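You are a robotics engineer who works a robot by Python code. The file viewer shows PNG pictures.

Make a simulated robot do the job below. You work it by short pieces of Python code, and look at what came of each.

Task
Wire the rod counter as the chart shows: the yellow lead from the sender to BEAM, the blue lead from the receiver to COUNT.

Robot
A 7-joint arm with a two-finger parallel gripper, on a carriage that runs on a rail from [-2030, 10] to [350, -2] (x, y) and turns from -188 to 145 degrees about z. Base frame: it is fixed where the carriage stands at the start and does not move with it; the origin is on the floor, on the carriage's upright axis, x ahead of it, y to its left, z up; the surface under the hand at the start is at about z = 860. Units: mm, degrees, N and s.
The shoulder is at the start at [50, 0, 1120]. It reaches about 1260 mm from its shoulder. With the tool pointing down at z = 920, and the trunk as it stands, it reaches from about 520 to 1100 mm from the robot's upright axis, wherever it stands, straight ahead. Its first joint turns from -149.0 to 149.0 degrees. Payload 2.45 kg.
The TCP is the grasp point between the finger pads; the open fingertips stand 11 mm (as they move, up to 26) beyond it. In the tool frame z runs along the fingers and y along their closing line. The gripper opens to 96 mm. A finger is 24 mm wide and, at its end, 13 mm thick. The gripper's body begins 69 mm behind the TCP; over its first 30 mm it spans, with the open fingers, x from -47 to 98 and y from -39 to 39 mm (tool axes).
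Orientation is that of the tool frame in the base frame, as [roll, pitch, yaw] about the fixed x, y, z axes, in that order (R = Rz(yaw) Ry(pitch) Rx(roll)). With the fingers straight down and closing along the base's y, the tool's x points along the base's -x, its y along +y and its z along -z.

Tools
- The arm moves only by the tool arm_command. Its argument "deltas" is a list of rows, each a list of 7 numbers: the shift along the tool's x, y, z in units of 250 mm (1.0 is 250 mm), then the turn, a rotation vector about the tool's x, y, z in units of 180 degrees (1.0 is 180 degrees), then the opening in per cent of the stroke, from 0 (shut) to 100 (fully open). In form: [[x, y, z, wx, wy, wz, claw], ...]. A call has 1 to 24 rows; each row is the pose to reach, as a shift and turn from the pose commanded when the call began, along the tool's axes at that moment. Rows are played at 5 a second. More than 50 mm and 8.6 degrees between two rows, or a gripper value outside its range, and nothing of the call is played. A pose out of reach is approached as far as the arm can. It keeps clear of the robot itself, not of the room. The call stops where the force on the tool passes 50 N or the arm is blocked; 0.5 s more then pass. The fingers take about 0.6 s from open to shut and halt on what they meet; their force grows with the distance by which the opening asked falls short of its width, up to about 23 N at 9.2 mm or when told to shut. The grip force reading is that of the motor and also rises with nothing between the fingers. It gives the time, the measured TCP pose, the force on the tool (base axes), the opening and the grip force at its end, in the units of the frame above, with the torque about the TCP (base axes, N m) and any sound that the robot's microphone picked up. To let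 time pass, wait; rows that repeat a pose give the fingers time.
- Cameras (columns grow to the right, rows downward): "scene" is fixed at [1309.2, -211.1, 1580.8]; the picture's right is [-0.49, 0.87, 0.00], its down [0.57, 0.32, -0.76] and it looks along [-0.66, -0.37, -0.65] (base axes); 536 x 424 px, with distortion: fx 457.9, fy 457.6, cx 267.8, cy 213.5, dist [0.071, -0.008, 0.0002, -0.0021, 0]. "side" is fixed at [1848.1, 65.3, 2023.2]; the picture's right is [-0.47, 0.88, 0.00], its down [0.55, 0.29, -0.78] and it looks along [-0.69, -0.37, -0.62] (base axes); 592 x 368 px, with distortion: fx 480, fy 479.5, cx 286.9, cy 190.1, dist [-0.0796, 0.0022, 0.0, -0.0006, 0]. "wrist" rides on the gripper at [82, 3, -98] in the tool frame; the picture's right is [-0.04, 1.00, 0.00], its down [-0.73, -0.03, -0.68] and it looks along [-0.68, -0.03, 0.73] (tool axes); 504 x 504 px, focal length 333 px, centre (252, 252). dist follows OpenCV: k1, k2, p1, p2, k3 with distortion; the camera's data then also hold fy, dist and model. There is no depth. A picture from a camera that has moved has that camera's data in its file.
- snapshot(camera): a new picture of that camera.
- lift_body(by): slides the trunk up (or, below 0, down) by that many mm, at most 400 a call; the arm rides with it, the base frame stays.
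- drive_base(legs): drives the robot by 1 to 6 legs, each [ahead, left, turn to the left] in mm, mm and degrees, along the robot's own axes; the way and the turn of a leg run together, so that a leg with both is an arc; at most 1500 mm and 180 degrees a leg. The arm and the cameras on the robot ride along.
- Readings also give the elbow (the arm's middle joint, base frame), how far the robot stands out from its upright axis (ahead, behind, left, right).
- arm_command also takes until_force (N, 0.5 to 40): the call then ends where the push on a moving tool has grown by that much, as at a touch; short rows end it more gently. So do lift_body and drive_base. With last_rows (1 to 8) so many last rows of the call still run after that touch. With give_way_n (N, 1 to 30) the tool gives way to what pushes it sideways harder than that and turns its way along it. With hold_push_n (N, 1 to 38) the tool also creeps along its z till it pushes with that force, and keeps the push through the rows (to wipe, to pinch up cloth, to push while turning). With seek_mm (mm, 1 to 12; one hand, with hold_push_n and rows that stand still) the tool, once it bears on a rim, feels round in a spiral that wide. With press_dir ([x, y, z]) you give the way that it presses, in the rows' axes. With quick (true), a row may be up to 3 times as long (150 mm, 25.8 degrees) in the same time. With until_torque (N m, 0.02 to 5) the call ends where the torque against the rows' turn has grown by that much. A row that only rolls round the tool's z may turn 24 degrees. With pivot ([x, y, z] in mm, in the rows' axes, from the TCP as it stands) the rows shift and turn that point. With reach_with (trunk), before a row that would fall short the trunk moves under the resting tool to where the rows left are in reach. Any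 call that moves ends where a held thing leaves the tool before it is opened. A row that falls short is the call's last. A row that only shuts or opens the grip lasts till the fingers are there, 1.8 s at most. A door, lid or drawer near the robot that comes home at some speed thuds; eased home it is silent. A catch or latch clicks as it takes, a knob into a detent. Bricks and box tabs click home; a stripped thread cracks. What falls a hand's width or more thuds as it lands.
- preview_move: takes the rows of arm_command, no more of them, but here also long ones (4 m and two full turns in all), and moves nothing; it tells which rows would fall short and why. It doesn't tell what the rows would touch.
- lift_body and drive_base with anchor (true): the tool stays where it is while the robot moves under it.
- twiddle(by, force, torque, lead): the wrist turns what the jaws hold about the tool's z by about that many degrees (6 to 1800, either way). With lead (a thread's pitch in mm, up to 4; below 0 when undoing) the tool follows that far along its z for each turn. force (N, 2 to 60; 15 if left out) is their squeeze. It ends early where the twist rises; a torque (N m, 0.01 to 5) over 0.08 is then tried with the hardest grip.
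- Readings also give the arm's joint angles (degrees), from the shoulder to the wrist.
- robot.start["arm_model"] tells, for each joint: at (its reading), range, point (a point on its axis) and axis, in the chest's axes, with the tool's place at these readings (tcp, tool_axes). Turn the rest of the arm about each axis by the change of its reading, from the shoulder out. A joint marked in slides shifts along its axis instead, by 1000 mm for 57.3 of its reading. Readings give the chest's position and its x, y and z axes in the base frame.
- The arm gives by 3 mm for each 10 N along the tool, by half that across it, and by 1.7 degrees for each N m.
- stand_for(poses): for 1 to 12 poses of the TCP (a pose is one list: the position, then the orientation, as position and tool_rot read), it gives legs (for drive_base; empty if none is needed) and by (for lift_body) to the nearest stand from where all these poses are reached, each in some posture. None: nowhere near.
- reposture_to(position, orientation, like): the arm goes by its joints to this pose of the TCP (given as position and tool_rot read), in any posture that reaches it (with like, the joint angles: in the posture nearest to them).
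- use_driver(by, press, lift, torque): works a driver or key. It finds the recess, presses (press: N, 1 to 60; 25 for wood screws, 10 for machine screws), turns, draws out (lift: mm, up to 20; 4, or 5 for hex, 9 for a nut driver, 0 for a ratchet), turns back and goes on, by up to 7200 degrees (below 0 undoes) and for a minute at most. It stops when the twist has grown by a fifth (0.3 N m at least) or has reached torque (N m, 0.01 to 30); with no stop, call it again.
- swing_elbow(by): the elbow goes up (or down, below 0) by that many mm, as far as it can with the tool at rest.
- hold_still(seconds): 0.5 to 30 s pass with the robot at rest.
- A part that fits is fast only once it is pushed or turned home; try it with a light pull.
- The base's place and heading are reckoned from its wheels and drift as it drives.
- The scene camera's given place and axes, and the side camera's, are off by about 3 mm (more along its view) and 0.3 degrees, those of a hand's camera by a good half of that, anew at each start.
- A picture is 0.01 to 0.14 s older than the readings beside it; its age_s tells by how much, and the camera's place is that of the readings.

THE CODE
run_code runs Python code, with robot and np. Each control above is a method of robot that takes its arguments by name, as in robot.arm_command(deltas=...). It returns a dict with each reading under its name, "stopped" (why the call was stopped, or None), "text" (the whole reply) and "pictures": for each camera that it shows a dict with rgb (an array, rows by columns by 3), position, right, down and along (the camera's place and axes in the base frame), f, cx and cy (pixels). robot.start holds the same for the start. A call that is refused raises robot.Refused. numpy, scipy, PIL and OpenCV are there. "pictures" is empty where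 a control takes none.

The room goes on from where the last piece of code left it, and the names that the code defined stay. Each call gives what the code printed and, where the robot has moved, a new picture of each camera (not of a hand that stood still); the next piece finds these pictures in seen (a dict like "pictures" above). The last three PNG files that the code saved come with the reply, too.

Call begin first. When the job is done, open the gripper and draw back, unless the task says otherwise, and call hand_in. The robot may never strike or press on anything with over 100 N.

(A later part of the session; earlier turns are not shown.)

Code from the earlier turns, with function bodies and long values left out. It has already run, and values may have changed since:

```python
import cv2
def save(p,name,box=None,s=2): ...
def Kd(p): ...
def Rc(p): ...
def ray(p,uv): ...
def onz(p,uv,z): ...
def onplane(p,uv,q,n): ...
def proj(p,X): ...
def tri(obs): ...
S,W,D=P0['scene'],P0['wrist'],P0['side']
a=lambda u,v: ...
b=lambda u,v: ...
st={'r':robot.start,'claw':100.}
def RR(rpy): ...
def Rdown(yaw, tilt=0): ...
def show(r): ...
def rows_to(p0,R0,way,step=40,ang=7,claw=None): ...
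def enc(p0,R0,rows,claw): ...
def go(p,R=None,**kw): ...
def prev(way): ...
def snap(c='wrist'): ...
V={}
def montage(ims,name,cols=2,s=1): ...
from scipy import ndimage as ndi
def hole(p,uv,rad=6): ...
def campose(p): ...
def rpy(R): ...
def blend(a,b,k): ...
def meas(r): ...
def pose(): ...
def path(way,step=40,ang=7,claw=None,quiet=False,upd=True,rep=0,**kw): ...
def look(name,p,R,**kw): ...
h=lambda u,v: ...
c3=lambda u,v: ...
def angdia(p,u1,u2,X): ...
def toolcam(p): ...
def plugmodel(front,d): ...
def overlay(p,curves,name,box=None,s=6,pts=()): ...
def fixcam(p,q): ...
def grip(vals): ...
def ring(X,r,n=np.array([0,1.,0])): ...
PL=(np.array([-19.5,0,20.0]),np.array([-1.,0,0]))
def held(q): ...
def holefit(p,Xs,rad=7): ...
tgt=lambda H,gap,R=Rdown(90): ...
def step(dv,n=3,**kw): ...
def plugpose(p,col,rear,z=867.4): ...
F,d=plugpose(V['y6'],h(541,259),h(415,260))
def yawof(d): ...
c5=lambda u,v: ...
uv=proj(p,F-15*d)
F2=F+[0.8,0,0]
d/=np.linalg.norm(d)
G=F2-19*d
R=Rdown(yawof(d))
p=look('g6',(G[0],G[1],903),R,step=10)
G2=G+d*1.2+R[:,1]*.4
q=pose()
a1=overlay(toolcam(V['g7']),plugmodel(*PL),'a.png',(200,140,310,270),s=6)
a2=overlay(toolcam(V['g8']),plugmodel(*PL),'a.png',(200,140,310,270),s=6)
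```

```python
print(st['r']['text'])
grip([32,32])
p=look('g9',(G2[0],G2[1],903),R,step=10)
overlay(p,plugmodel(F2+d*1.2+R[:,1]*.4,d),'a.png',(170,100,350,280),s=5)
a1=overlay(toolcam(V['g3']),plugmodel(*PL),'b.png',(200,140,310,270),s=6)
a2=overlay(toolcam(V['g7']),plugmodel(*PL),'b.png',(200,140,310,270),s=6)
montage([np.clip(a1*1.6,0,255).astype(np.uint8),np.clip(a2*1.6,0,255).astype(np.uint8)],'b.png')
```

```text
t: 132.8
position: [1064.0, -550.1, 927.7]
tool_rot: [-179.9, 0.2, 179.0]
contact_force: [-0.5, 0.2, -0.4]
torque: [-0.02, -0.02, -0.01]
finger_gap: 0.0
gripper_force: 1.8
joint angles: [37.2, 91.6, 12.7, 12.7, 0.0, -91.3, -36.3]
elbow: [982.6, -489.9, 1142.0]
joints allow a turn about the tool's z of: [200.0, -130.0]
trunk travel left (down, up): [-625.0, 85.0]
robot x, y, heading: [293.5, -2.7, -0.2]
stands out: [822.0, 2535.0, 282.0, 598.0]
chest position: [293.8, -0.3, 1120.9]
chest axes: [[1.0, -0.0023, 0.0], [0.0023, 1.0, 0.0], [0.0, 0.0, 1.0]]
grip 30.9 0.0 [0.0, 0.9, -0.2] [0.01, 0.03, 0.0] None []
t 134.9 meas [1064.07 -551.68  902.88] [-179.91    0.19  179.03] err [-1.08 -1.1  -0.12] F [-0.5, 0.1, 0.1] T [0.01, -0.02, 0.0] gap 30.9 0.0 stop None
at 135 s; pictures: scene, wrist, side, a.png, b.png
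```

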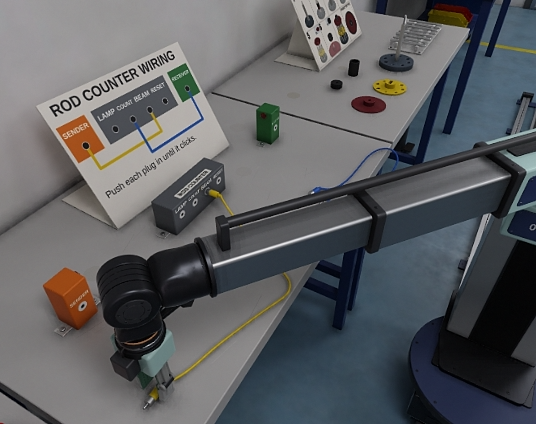

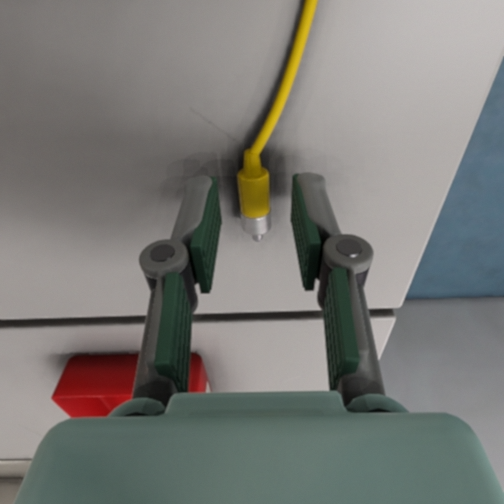

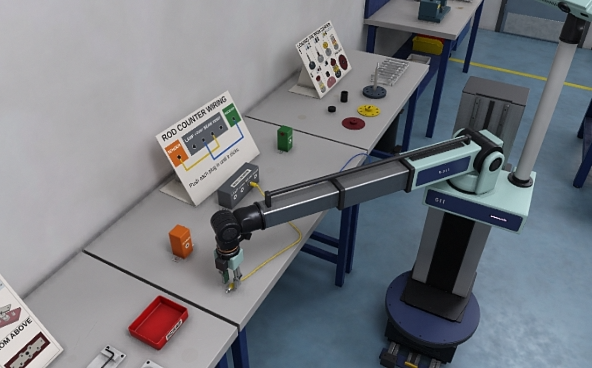

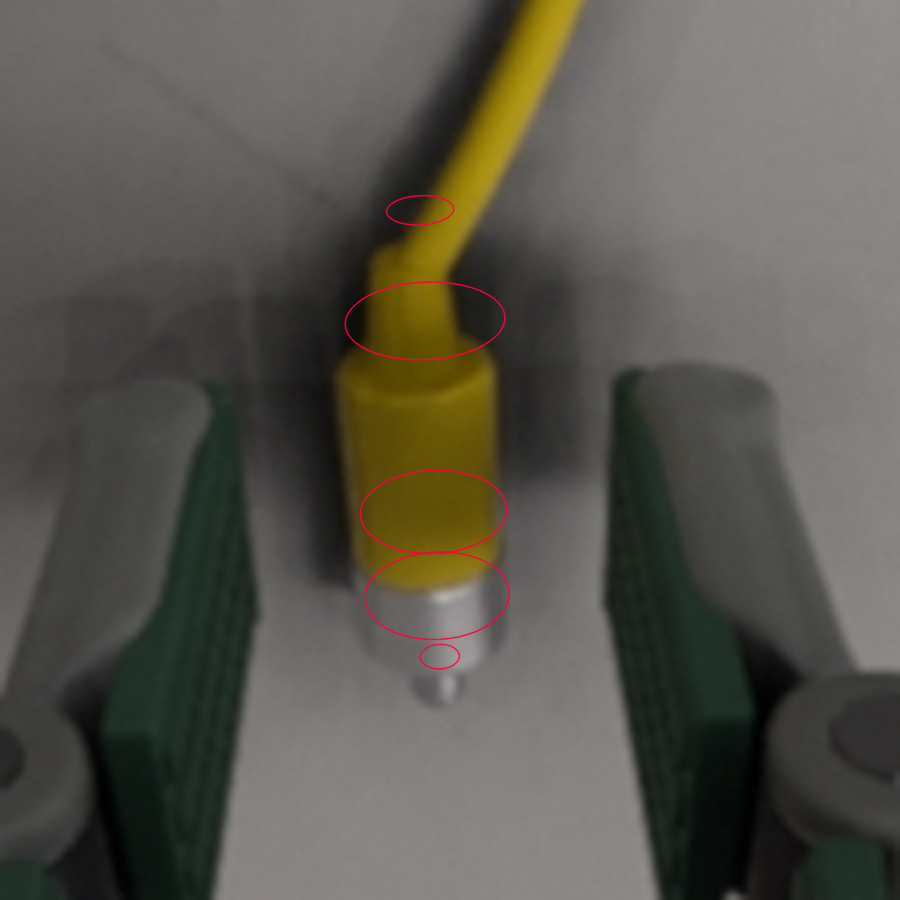

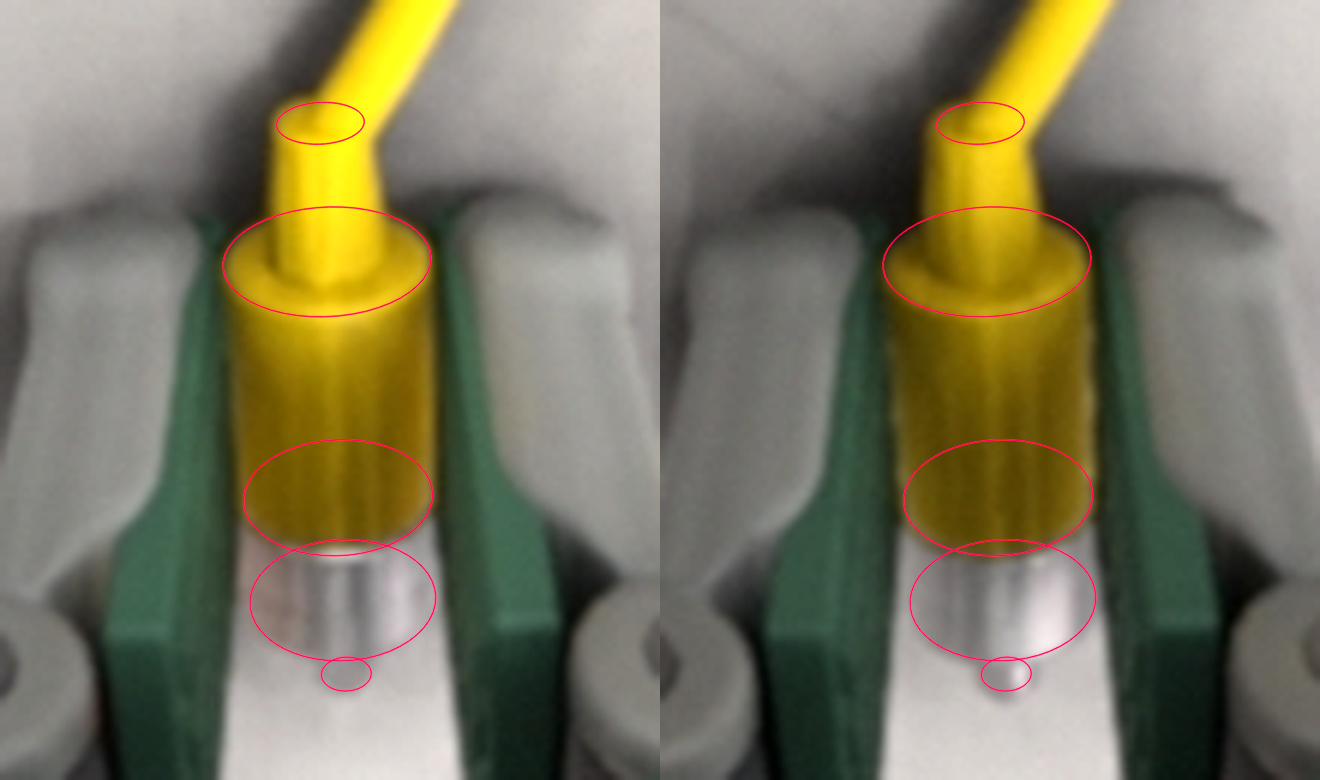

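```python
from scipy.optimize import minimize
def colmask(rgb,col):
    a=rgb.astype(float)+4; s=a.sum(2)
    c=((a[...,0]+a[...,1])/2-a[...,2])/s if col=='y' else (a[...,2]-(a[...,0]+a[...,1])/2)/s
    return c
def circ(front,d,s,r,n=32):
    a=np.cross(d,[0.01,0.02,1]); a/=np.linalg.norm(a); b=np.cross(d,a); t=np.linspace(0,2*np.pi,n,endpoint=False)[:,None]
    return front+d*s+r*(np.cos(t)*a+np.sin(t)*b)
def render(p,F,d,box,ss=8):
    im=np.zeros(((box[3]-box[1])*ss,(box[2]-box[0])*ss),np.uint8)
    for part in[[(-10,7),(-29,7),(-30,6.2)],[(-30,4.1),(-39,2.9)]]:
        uv=(proj(p,np.vstack([circ(F,d,s,r) for s,r in part]))+.5-box[:2])*ss-.5
        hull=cv2.convexHull(np.round(uv*16).astype(np.int32)); cv2.fillConvexPoly(im,hull,255,cv2.LINE_AA,4)
    return cv2.GaussianBlur(cv2.resize(im.astype(np.float32)/255,(box[2]-box[0],box[3]-box[1]),interpolation=cv2.INTER_AREA),(0,0),.9)
def fitplug(p,F,d,col,z=867.4):
    F=np.array(F,float); F[2]=z
    uv=proj(p,np.array([F,F-40*d])); box=np.array([*(uv.min(0)-32),*(uv.max(0)+32)]).astype(int); box[:2]=np.maximum(box[:2],0)
    c=colmask(p['rgb'],col)[box[1]:box[3],box[0]:box[2]]
    hi=np.percentile(c,95); m=np.clip((c-.1*hi)/(.75*hi),0,1)
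    h0=np.arctan2(d[1],d[0])
    def un(x):
        hh=h0+x[2]/20; dd=np.array([np.cos(hh),np.sin(hh),0]); return F-15*d+[x[0],x[1],0]+15*dd,dd
    def cost(x):
        Fx,dx=un(x); r=render(p,Fx,dx,box); w=ndi.grey_dilation(r,size=(9,9))>.3
        return (((r-m)**2)*w).sum()-(m**2*w).sum()
    best=min((minimize(cost,x0,method='Nelder-Mead',options=dict(initial_simplex=np.vstack([x0,x0+np.eye(3)*2]),xatol=.03,fatol=.01)) for x0 in[np.zeros(3),np.r_[d[:2]*4,0]]),key=lambda s:s.fun)
    Fx,dx=un(best.x); print('fit',Fx,'yaw',yawof(dx),'shift',best.x); return Fx,dx
F3,d3=fitplug(V['g9'],F2+5*d,d,'y')
overlay(V['g9'],plugmodel(F3,d3),'a.png',(170,100,350,280),s=5)
fitplug(V['g2'],np.array([1004.2,-580.6,867.3]),np.array([.889,-.457,0]),'y');
```

```text
fit [1087.31 -551.74  867.4 ] yaw 179.54121039691265 shift [-0.64 -0.53  0.14]
fit [1003.44 -579.39  867.4 ] yaw 152.12525627536246 shift [-0.69  1.37 -0.23]
at 135 s; pictures: a.png
```

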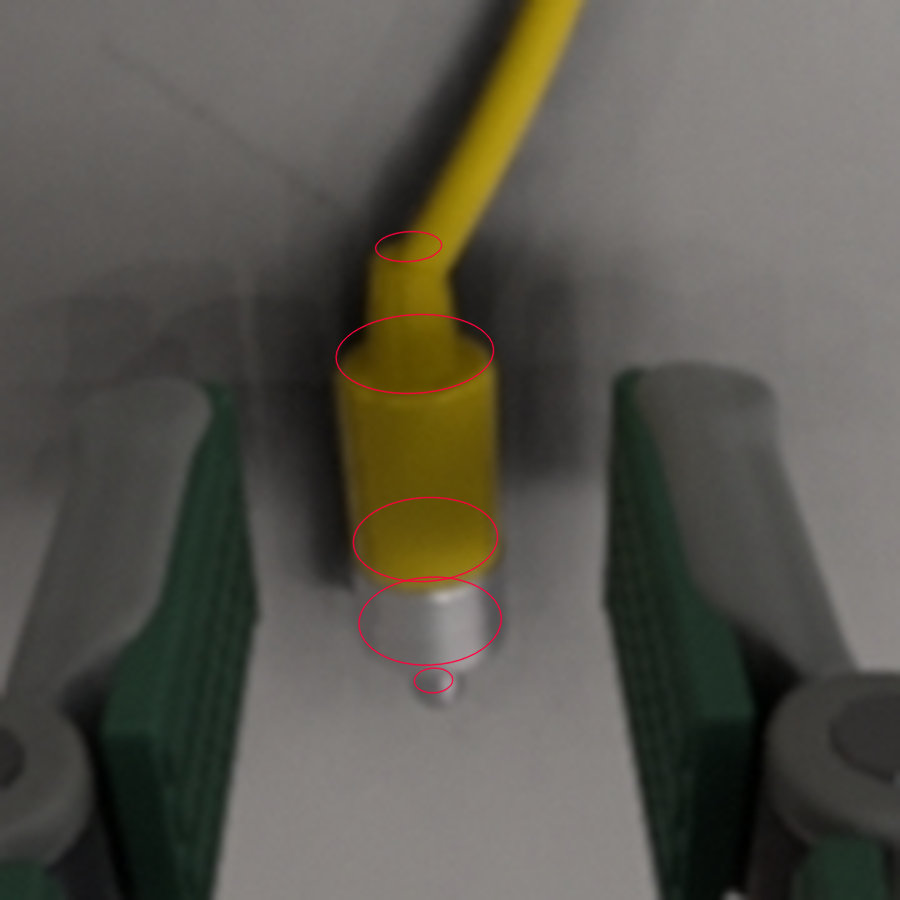

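```python
def down_and_grip(F,d,back=18.5,claw=27):
    G=F-back*d; R=Rdown(yawof(d))
    go((G[0],G[1],901),R,claw=claw,upd=False,quiet=True,rep=1)
    go((G[0],G[1],890),R,step=4,until_force=4,upd=False,quiet=True)
    r=go((G[0],G[1],882),R,step=.6,until_force=2.5,upd=False)
    zt=st['m'][0][2]
    if r['stopped']: st['cmd']=(np.array([G[0],G[1],zt]),R); st['n']=4
    print('touch z',zt,r['stopped'])
    grip([22,17,12,6,0,0])
    return fixcam(snap(),pose())
V['g10']=down_and_grip(F3+d3*.8,d3)
overlay(toolcam(V['g10']),plugmodel(*PL),'a.png',(200,140,310,270),s=6);
```

```text
t 139.7 meas [1069.04 -550.14  886.09] [-179.85    0.16  179.57] err [-0.56  1.46 -3.91] F [0.4, 0.1, 0.4] T [0.02, 0.0, 0.04] gap 25.9 0.0 stop stopped in row 12: the force on the tool changed by as much as was asked; the commanded pose now lies on the row's line, as far along as the tool got
touch z 886.0890495141725 stopped in row 12: the force on the tool changed by as much as was asked; the commanded pose now lies on the row's line, as far along as the tool got
grip 14.7 23.0 [-0.2, -0.9, -0.2] [0.01, 0.02, -0.01] None []
at 141 s; pictures: scene, wrist, side, a.png
```

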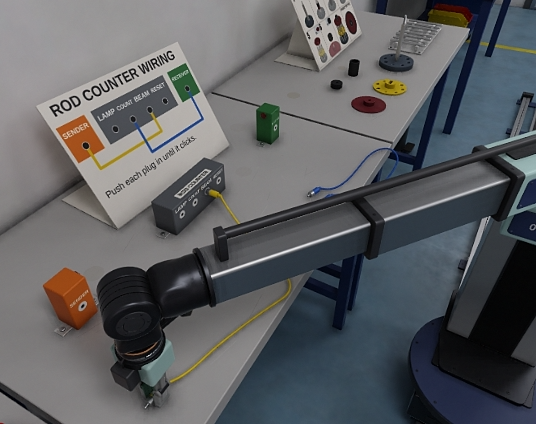

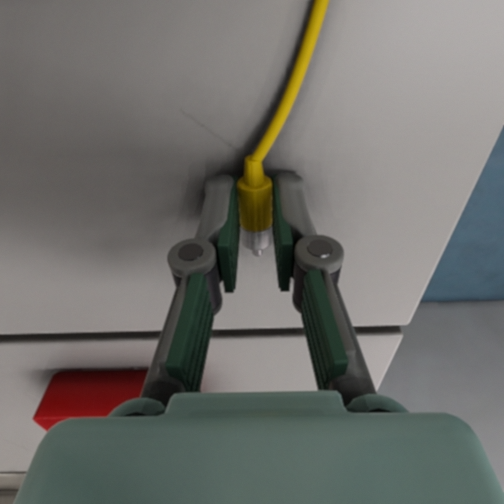

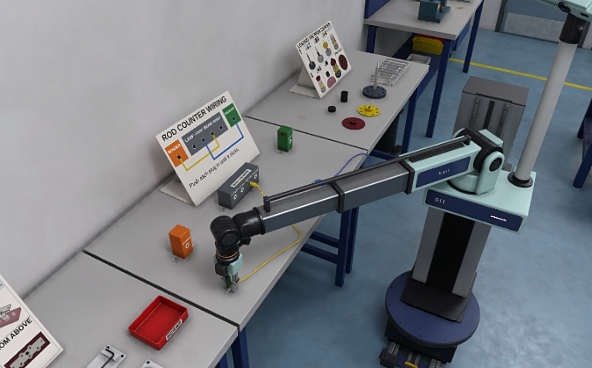

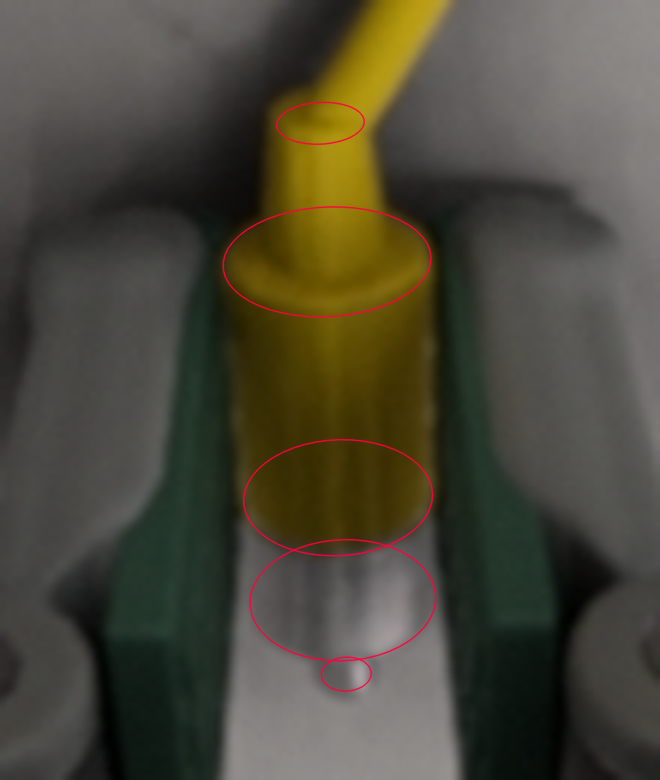

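```python
ims=[]
for dz in[2,3,5]:
    r=step([0,0,dz],n=2,step=1)
    ims.append(overlay(toolcam(snap()),plugmodel(*PL),'a.png',(210,140,300,270),s=5))
    if r['finger_gap']<13: break
montage(ims,'a.png',cols=len(ims))
```

```text
cmd [1069.61 -551.6   888.09] meas [1068.34 -550.35  888.69] [-179.93    0.13  179.54] F [-0.4, 0.1, 0.2] T [-0.01, 0.04, 0.01] ['mean force: [0.35, -0.11, 0.23]'] 14.7
cmd [1069.61 -551.6   891.09] meas [1069.09 -551.37  891.27] [-179.94    0.19  179.55] F [-0.4, 1.0, -0.5] T [0.04, 0.01, 0.0] ['mean force: [-0.2, -0.05, -0.16]'] 14.7
cmd [1069.61 -551.6   896.09] meas [1070.16 -551.2   896.6 ] [-179.87    0.17  179.54] F [0.2, -0.1, -0.2] T [-0.01, 0.0, 0.03] ['mean force: [-0.36, 0.33, -0.35]'] 14.7
at 145 s; pictures: scene, wrist, side, a.png
```

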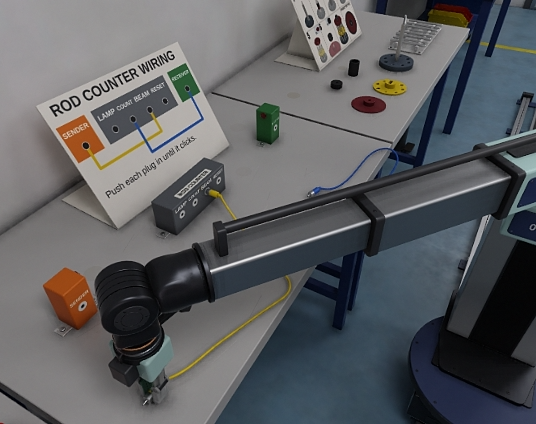

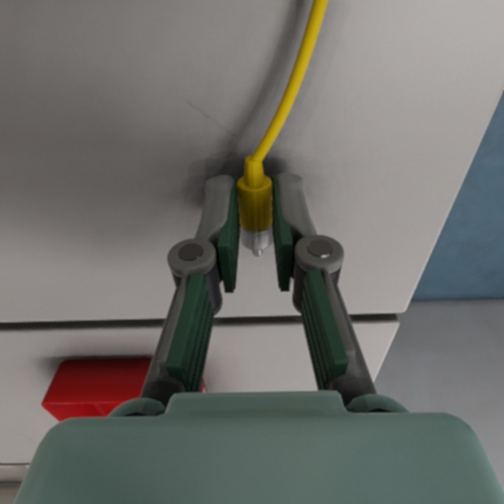

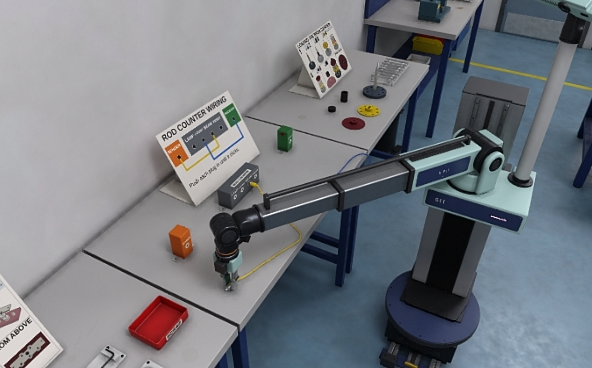

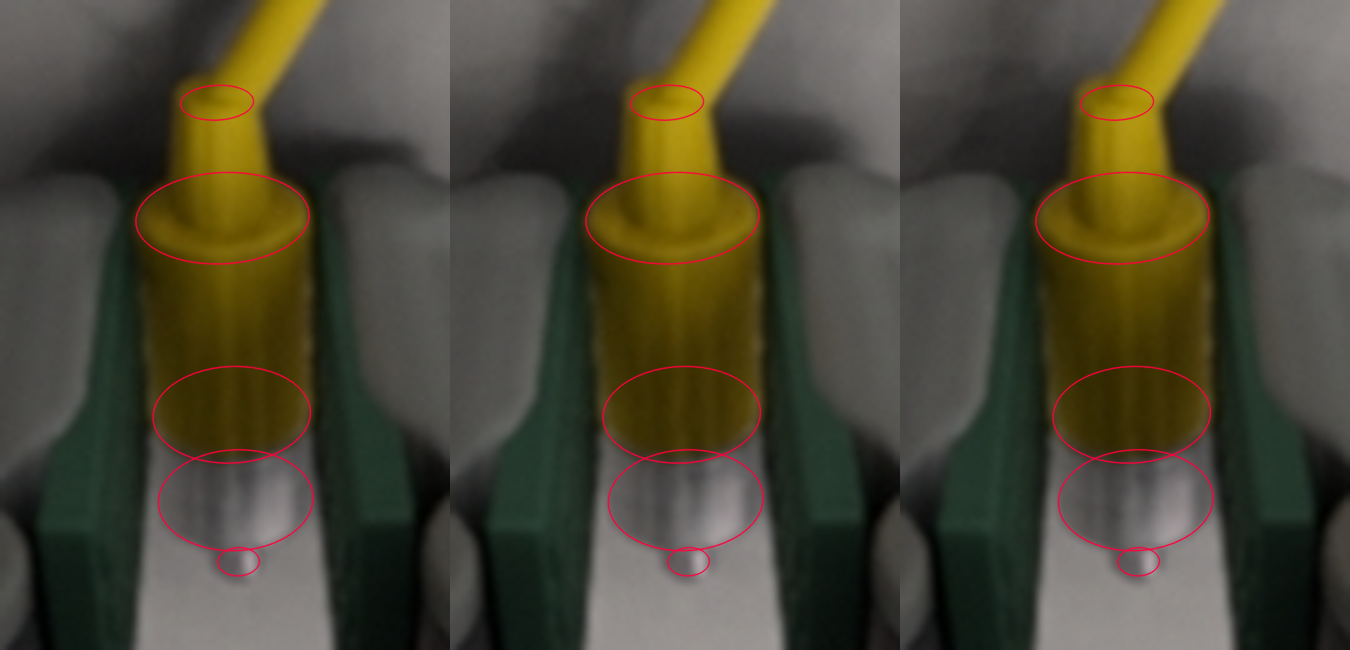

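```python
PL=(np.array([-17.7,0,18.7]),np.array([-1.,0,0]))
r=go((1055,-610,908),Rdown(140),step=10,ang=4)
r=go((1015.3,-690,922),Rdown(90),step=10,ang=4)
H=np.array([1015.3,-753.5,906.0])
p=look('i4',tgt(H,20),Rdown(90),step=5)
uv=hole(p,proj(p,H),7); print(uv-proj(p,H),onplane(p,uv,H,[0,1,0]))
overlay(p,plugmodel(*held(pose()))+[ring(H,10),ring(H,3.2)],'a.png',(170,140,350,320),s=6);
```

```text
t 147.2 meas [1055.68 -609.69  908.01] [179.98   0.09 140.22] err [0.68 0.31 0.01] F [0.1, 0.4, 0.1] T [0.01, 0.01, 0.0] gap 14.7 22.6 stop None
t 150.4 meas [1015.59 -690.1   922.41] [179.89  -0.03  89.9 ] err [ 0.29 -0.1   0.41] F [-0.1, 0.0, -0.4] T [-0.01, 0.01, 0.0] gap 14.7 22.7 stop None
t 151.6 meas [1015.84 -707.36  923.41] [179.89  -0.02  89.91] err [ 0.54  0.44 -1.29] F [0.1, 0.0, -0.1] T [-0.01, -0.02, 0.01] gap 14.7 23.3 stop None
[0.65 3.48] [1015.61 -753.5   908.4 ]
at 152 s; pictures: scene, wrist, side, a.png
```

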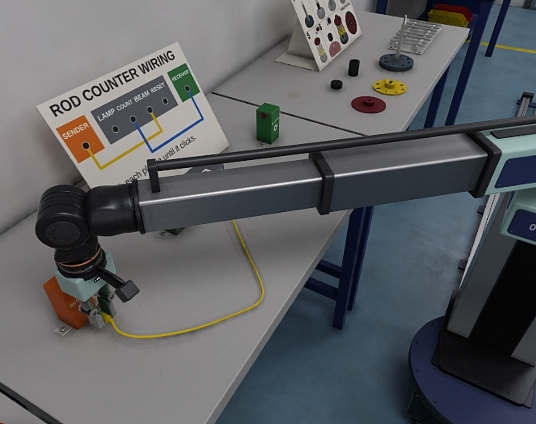

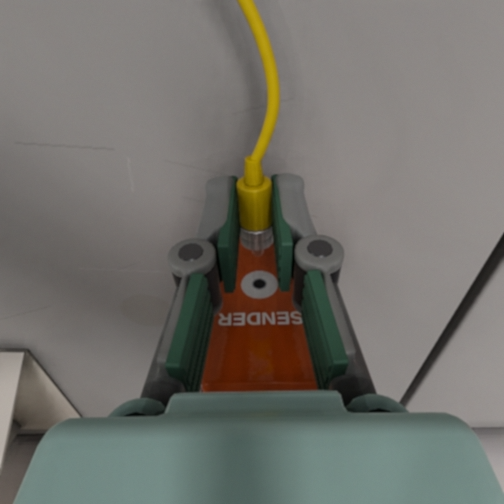

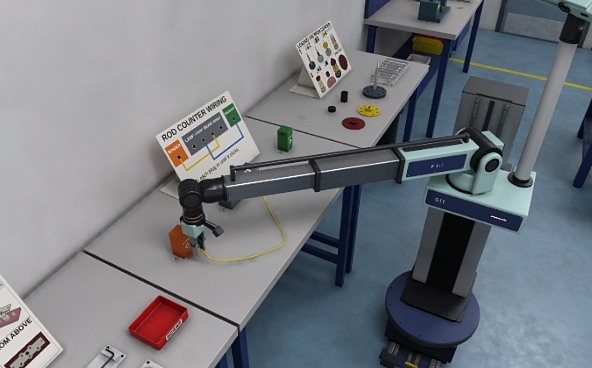

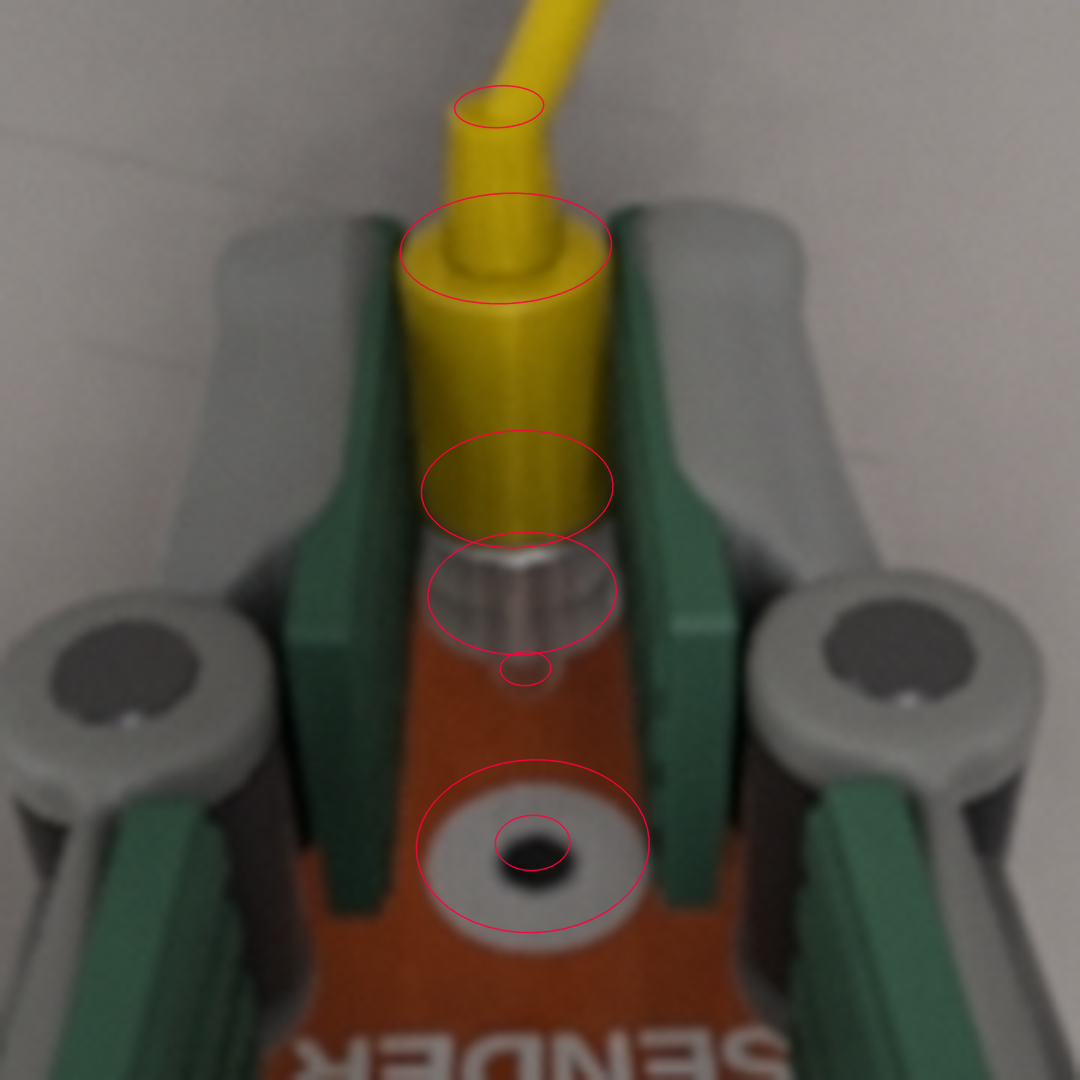

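```python
H=np.array([1015.6,-754.6,907.2])
p=look('i5',tgt(H,7),Rdown(90),step=3,upd=False)
uv=hole(p,proj(p,H),6); print(uv-proj(p,H),onplane(p,uv,H,[0,1,0]))
overlay(p,plugmodel(*held(pose()))+[ring(H,10),ring(H,3.2)],'a.png',(190,150,330,310),s=7);
```

```text
t 153.2 meas [1015.93 -721.16  926.86] [179.9    0.01  89.92] err [0.33 0.74 0.96] F [-0.9, -0.1, 0.1] T [0.0, 0.0, 0.01] gap 14.7 23.0 stop None
[ 0.49 -0.83] [1015.85 -754.6   906.63]
at 153 s; pictures: scene, wrist, side, a.png
```

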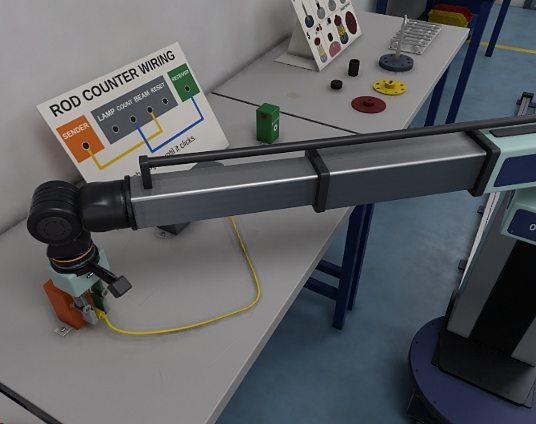

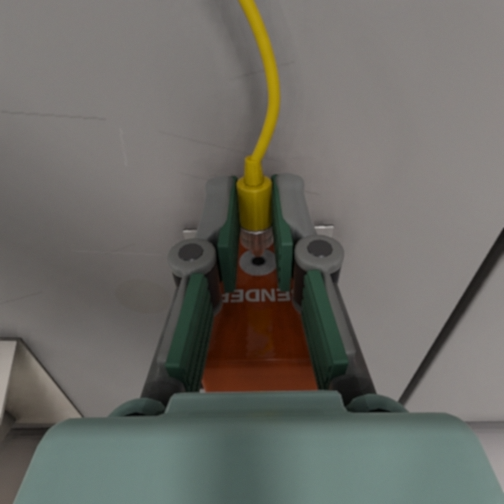

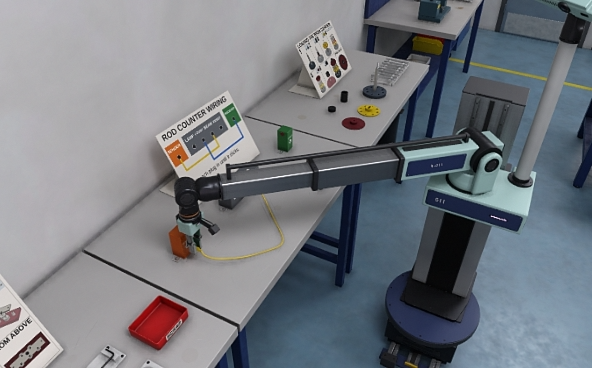

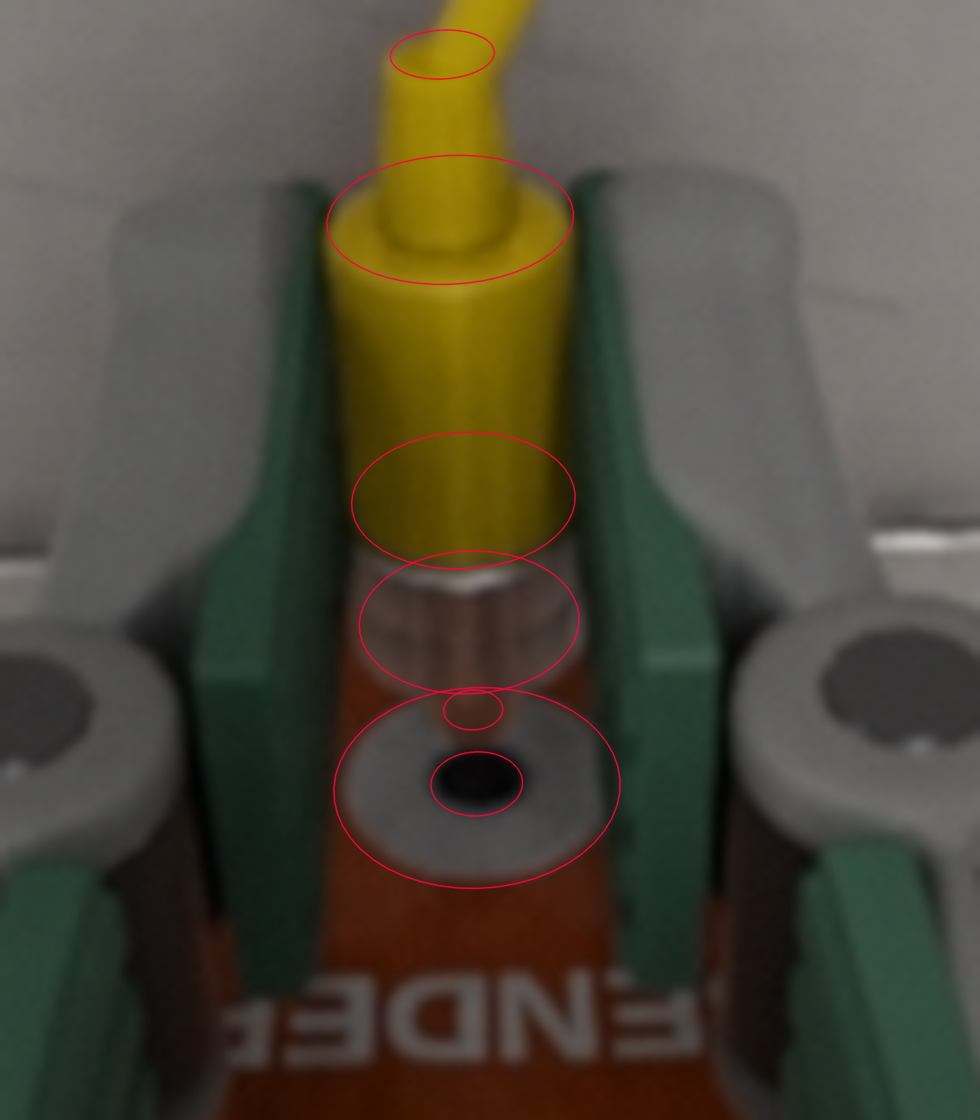

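```python
def insert(H,maxn=22):
    go(tgt(H,2.5),Rdown(90),step=2,upd=False,rep=1,quiet=True,until_force=5)
    y0=tgt(H,1.3)[1]   # TCP y with the pin tip at the face
    snapd=False; cor=np.zeros(3)
    for i in range(maxn):
        r=step(np.array([0,-1.1,0])+cor,n=2); f=np.array(r['mean force']); depth=y0-st['m'][0][1]
        cor=np.array([np.clip(f[0]*.2,-.5,.5) if abs(f[0])>1.2 else 0,0,np.clip(f[2]*.25,-.6,.6) if abs(f[2])>1.2 else 0])
        if 'heard' in r['text']: snapd=True
        if r['stopped']: print('stopped'); break
        if not snapd and f[1]>7 and depth<1.5: print('blocked at the face',depth); break
        if f[1]>(15 if snapd else 19): break
    print('snap',snapd,'depth',depth); return snapd
H=np.array([1015.8,-754.6,906.2])
ok=insert(H)
p=fixcam(snap(),pose()); overlay(p,plugmodel(*held(pose())),'a.png',(190,150,330,310),s=6);
```

```text
cmd [1015.8 -727.5  924.9] meas [1016.83 -728.09  925.45] [179.87  -0.03  89.91] F [-0.7, -0.3, -0.1] T [-0.03, 0.01, 0.0] ['mean force: [0.0, -0.59, 0.17]'] 14.7
cmd [1015.8 -728.6  924.9] meas [1016.4  -728.91  924.66] [179.85   0.01  89.94] F [0.8, 0.4, 0.2] T [0.0, 0.01, 0.01] ['mean force: [-0.15, -0.01, 0.2]'] 14.7
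cmd [1015.8 -729.7  924.9] meas [1016.35 -728.91  924.61] [179.85   0.01  89.94] F [0.3, -0.8, 0.1] T [0.01, 0.01, 0.0] ['mean force: [-0.21, 0.06, -0.44]'] 14.7
cmd [1015.8 -730.8  924.9] meas [1015.9  -729.42  924.54] [179.96  -0.12  89.9 ] F [-0.8, 2.2, -1.2] T [0.06, 0.04, -0.03] ['mean force: [-0.87, 1.74, -0.76]'] 14.7
cmd [1015.8 -731.9  924.9] meas [1016.65 -730.7   924.59] [179.96  -0.35  89.97] F [-1.7, 3.8, -1.7] T [0.14, 0.01, -0.02] ['mean force: [-0.93, 3.53, -2.71]'] 14.7
cmd [1015.8 -733.   924.3] meas [1016.77 -731.92  925.21] [179.95  -0.33  89.97] F [-0.4, 4.2, -1.2] T [0.11, 0.04, -0.02] ['mean force: [-0.96, 4.06, -0.79]'] 14.7
cmd [1015.8 -734.1  924.3] meas [1016.8  -732.21  924.31] [179.99  -0.37  89.9 ] F [-1.1, 5.6, -0.8] T [0.11, 0.05, -0.04] ['mean force: [-1.03, 4.77, -0.81]'] 14.7
cmd [1015.8 -735.2  924.3] meas [1016.3  -732.65  925.17] [179.96  -0.4   89.93] F [-0.5, 6.2, -1.1] T [0.12, 0.0, 0.02] ['mean force: [-0.45, 6.04, -0.78]'] 14.7
cmd [1015.8 -736.3  924.3] meas [1016.   -732.66  924.43] [-179.98   -0.48   89.91] F [-1.5, 8.9, -0.6] T [0.18, 0.04, -0.03] ['mean force: [-1.27, 7.67, -0.44]'] 14.7
cmd [1015.55 -737.4   924.3 ] meas [1015.94 -732.99  924.52] [180.    -0.57  89.99] F [0.0, 10.5, -1.1] T [0.24, 0.01, 0.0] ['mean force: [-1.02, 9.62, -0.51]'] 14.7
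cmd [1015.55 -738.5   924.3 ] meas [1015.74 -733.34  924.86] [-179.85   -0.54   90.09] F [0.7, 9.6, -0.3] T [0.2, -0.01, 0.01] ['mean force: [0.12, 10.05, -0.66]'] 14.7
cmd [1015.55 -739.6   924.3 ] meas [1015.76 -733.73  924.97] [-179.77   -0.63   90.02] F [-1.5, 11.7, -1.0] T [0.25, 0.0, 0.0] ['mean force: [-1.02, 10.89, -1.07]'] 14.7
   >> ['heard: snap']
cmd [1015.55 -740.7   924.3 ] meas [1016.67 -736.    924.96] [-179.82   -0.47   90.01] F [-0.2, 8.6, -0.7] T [0.17, 0.05, 0.01] ['mean force: [-0.53, 9.8, -1.05]'] 14.7
cmd [1015.55 -741.8   924.3 ] meas [1016.67 -736.14  924.89] [-179.82   -0.4    90.01] F [-0.8, 9.3, -0.9] T [0.16, 0.01, -0.02] ['mean force: [-0.45, 8.85, -0.68]'] 14.7
cmd [1015.55 -742.9   924.3 ] meas [1016.57 -738.14  924.11] [-179.85   -0.46   90.04] F [-0.3, 9.3, -0.9] T [0.2, 0.05, -0.02] ['mean force: [-0.06, 9.28, -0.99]'] 14.7
cmd [1015.55 -744.    924.3 ] meas [1017.02 -738.33  923.96] [-179.88   -0.63   90.15] F [0.0, 13.1, -0.8] T [0.2, -0.01, 0.0] ['mean force: [-0.31, 12.14, -0.67]'] 14.7
cmd [1015.55 -745.1   924.3 ] meas [1016.37 -738.53  924.2 ] [-179.83   -0.76   90.13] F [0.4, 15.5, -0.6] T [0.24, 0.0, 0.0] ['mean force: [-0.11, 14.43, -0.9]'] 14.7
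cmd [1015.55 -746.2   924.3 ] meas [1016.45 -738.63  924.27] [-179.82   -0.82   90.07] F [-0.3, 17.8, -2.3] T [0.27, -0.01, -0.01] ['mean force: [-0.52, 17.6, -1.02]'] 14.7
snap True depth 11.032447464484335
at 167 s; pictures: scene, wrist, side, a.png
```

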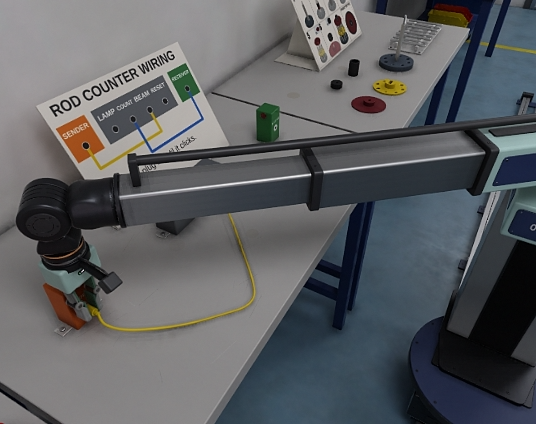

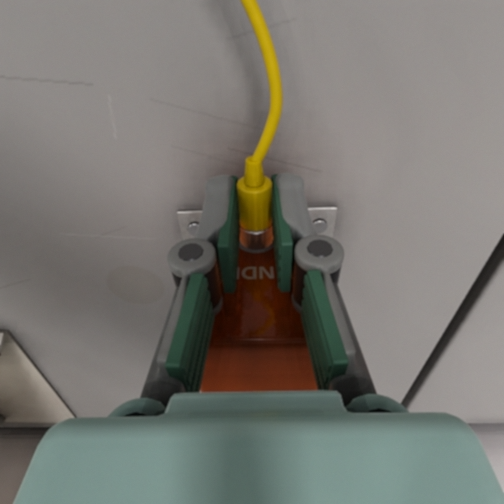

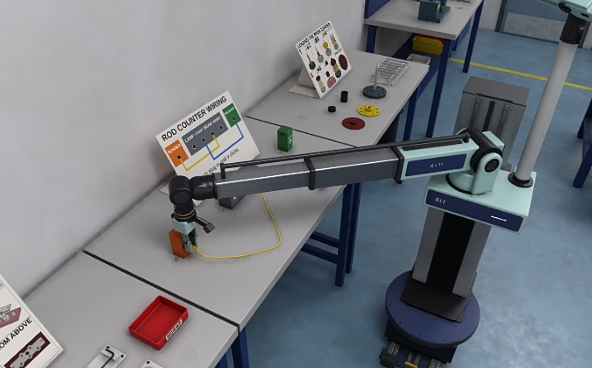

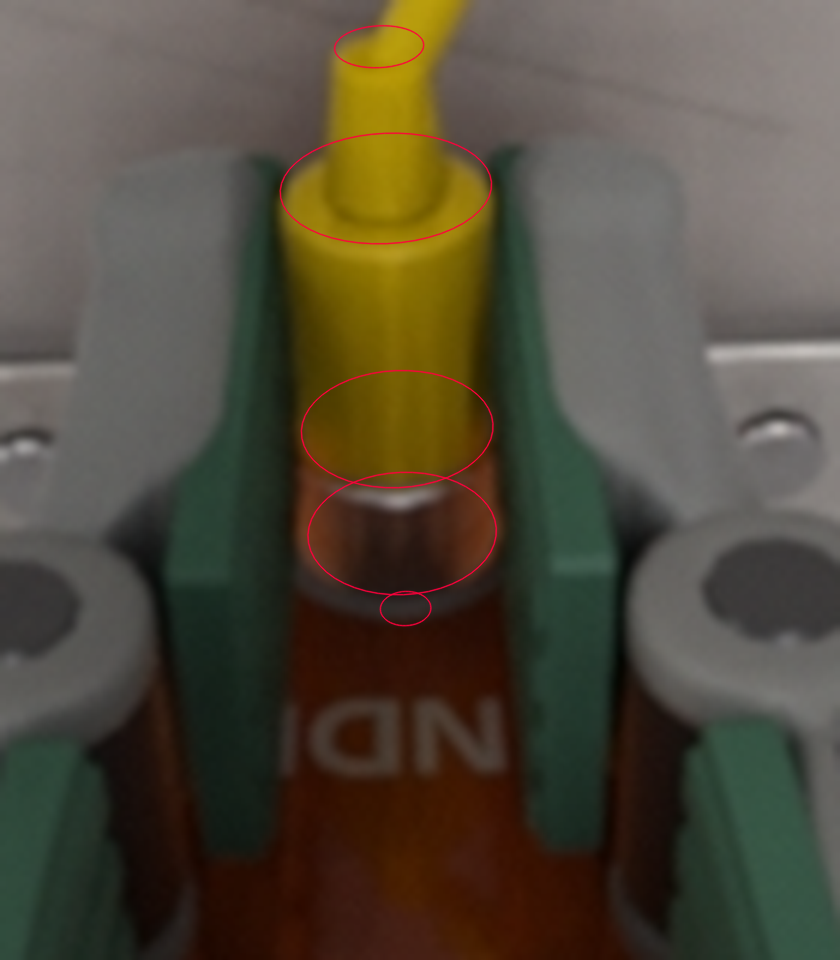

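```python
def release():
    r=step([0,5,0],n=2)
    for i in range(8):
        r=step([0,1.0,0],n=2)
        if r['mean force'][1]<-1.8: break
    if r['mean force'][1]<-1: r=step([0,-1,0],n=1)
    grip([12,20,30,30])
    q=pose(); go(q[0]+[0,4,25],q[1],step=8,quiet=True); go(q[0]+[0,30,60],q[1],step=12,rep=1)
release()
V['o2']=snap(); save(V['o2'],'b.png',(170,120,350,300),5)
go((900,-640,1020),Rdown(90),quiet=True)
A=onz(S,b(710,465),867.3); 
Rv=Rdown(72)
go((600,-600,1020),Rdown(80),quiet=True,claw=100)
p=look('b1',(455,-565,935),Rv)
save(p,'a.png')
```

```text
cmd [1015.55 -741.2   924.3 ] meas [1016.06 -738.42  924.41] [-179.9    -0.29   90.06] F [0.9, 8.0, -1.2] T [0.15, -0.05, -0.01] ['mean force: [1.25, 9.13, -0.55]'] 14.7
cmd [1015.55 -740.2   924.3 ] meas [1016.97 -737.76  923.62] [-179.98   -0.11   90.07] F [0.3, 4.0, -0.2] T [0.09, -0.02, 0.01] ['mean force: [1.45, 4.33, 0.15]'] 14.7
cmd [1015.55 -739.2   924.3 ] meas [1016.99 -737.7   923.55] [179.94  -0.    90.14] F [1.2, 2.5, -0.1] T [0.06, -0.05, 0.0] ['mean force: [2.09, 2.15, -0.5]'] 14.7
cmd [1015.55 -738.2   924.3 ] meas [1016.4  -737.47  923.66] [179.95   0.01  90.11] F [1.2, 1.5, -0.1] T [0.05, -0.02, 0.04] ['mean force: [1.56, 2.17, -0.06]'] 14.7
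cmd [1015.55 -737.2   924.3 ] meas [1016.42 -737.47  923.65] [179.99   0.09  90.12] F [3.8, 0.1, -2.5] T [0.05, -0.03, 0.04] ['mean force: [2.36, -0.34, -1.48]'] 14.7
cmd [1015.55 -736.2   924.3 ] meas [1016.7  -737.65  923.83] [179.98   0.16  90.09] F [2.7, -3.0, -2.4] T [0.02, -0.06, 0.08] ['mean force: [2.79, -2.58, -2.0]'] 14.7
cmd [1015.55 -737.2   924.3 ] meas [1016.7  -737.67  923.85] [179.97   0.17  90.09] F [2.1, -1.7, -1.2] T [0.02, -0.03, 0.06] [] 14.7
grip 28.5 0.1 [-0.9, -0.7, 1.0] [0.02, 0.01, -0.04] None []
t 176.0 meas [1015.58 -705.94  983.52] [-179.83   -0.14   90.12] err [ 0.04  1.26 -0.78] F [-0.3, -1.0, 0.0] T [0.03, -0.01, -0.01] gap 28.5 0.1 stop None
t 181.2 meas [ 456.17 -562.67  936.13] [179.89   0.07  71.96] err [1.17 2.33 1.13] F [-0.7, -0.8, 0.1] T [-0.04, 0.03, 0.0] gap 95.6 0.1 stop None
at 181 s; pictures: scene, wrist, side, b.png, a.png
```

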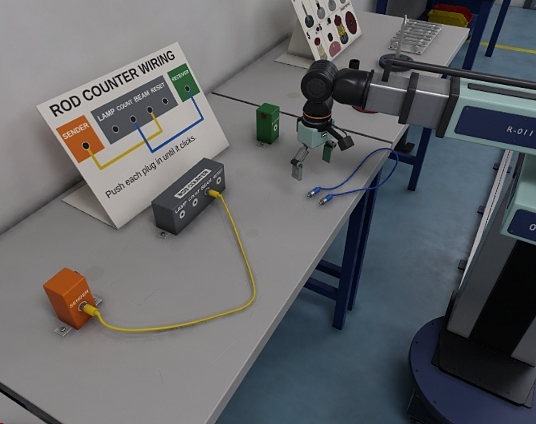

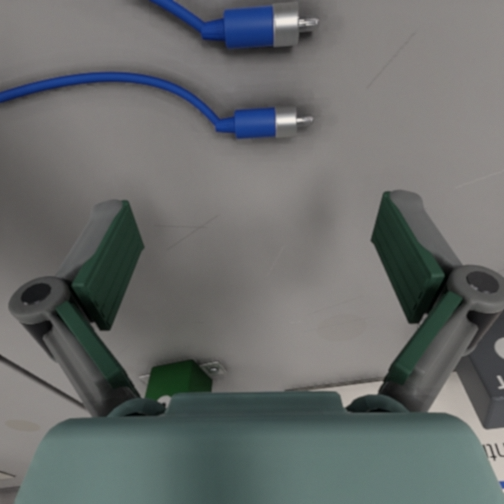

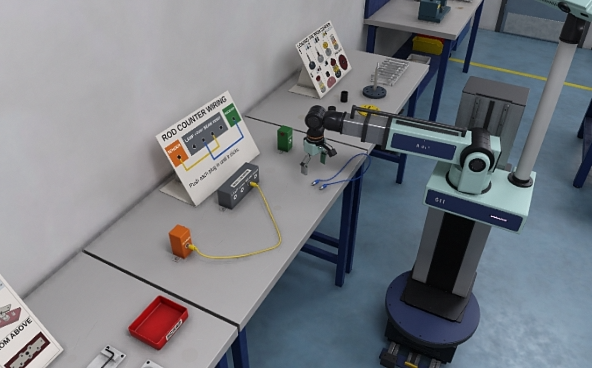

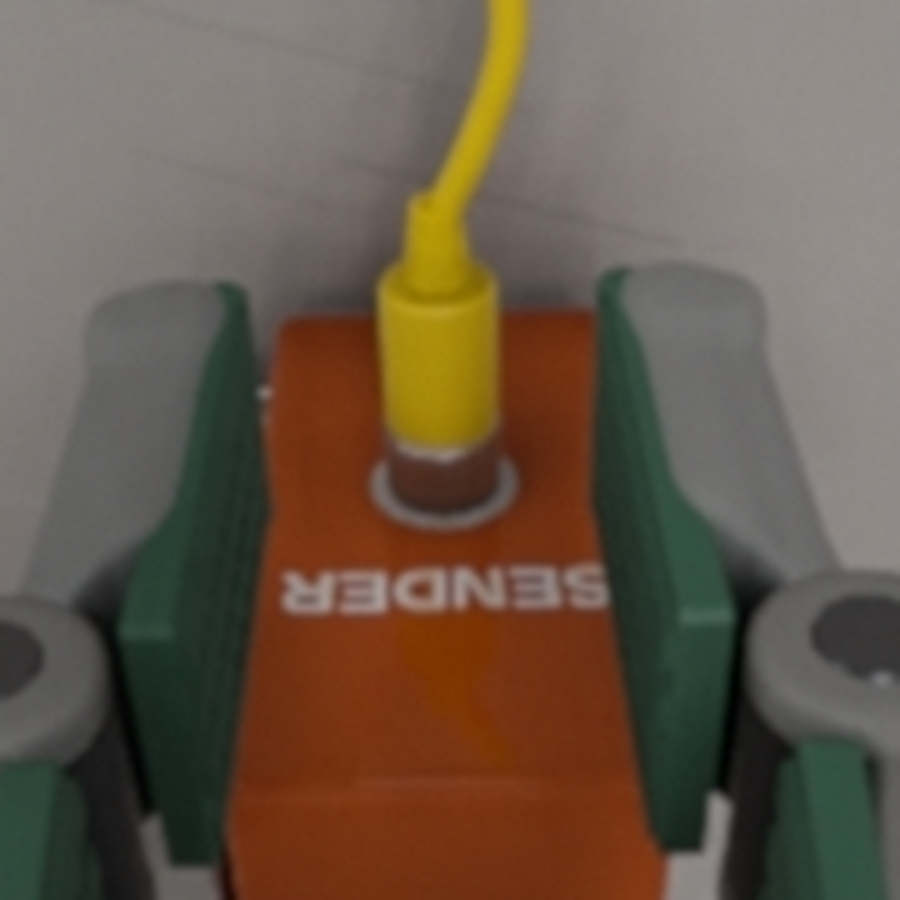

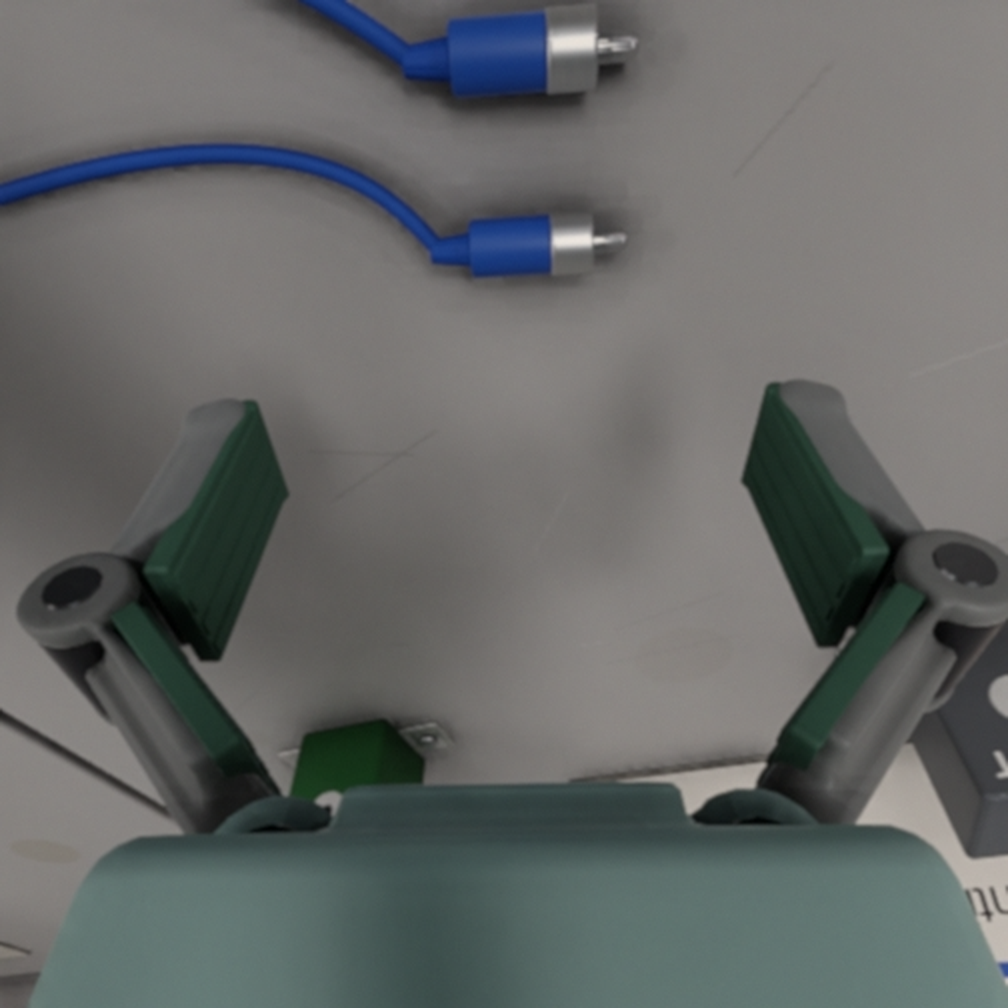

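```python
Fb,db=plugpose(V['b1'],h(594,243),h(470,248))
Fb2,db2=plugpose(V['b1'],h(598,49),h(449,58))
G=Fb-18.5*db; R=Rdown(yawof(db))
prev([((G[0],G[1],930),R),((G[0],G[1],884),R)])
go((G[0],G[1],930),R,claw=27)
p=look('b2',(G[0],G[1],903),R,step=10)
Fb,db=fitplug(p,Fb,db,'b')
overlay(p,plugmodel(Fb,db),'a.png',(170,100,350,280),s=5);
```

```text
front [ 480.53 -556.17  867.4 ] len 30.87541029644431 heading -18.026410363618226
front [ 492.   -517.55  867.4 ] len 31.030579608541593 heading -17.446449811529163
every row is in reach
t 184.4 meas [ 461.96 -550.44  931.83] [-179.79   -0.07  162.05] err [-0.56 -0.13  1.83] F [0.7, -0.5, 0.3] T [-0.03, 0.01, 0.0] gap 25.7 0.1 stop None
t 185.5 meas [ 461.11 -550.23  903.79] [-179.83   -0.13  161.89] err [-1.42  0.08  0.79] F [0.2, -1.1, 0.1] T [-0.05, -0.01, 0.0] gap 25.7 0.1 stop None
fit [ 480.56 -554.04  867.4 ] yaw 161.91923237901378 shift [ 0.45  2.   -0.02]
at 186 s; pictures: scene, wrist, side, a.png
```

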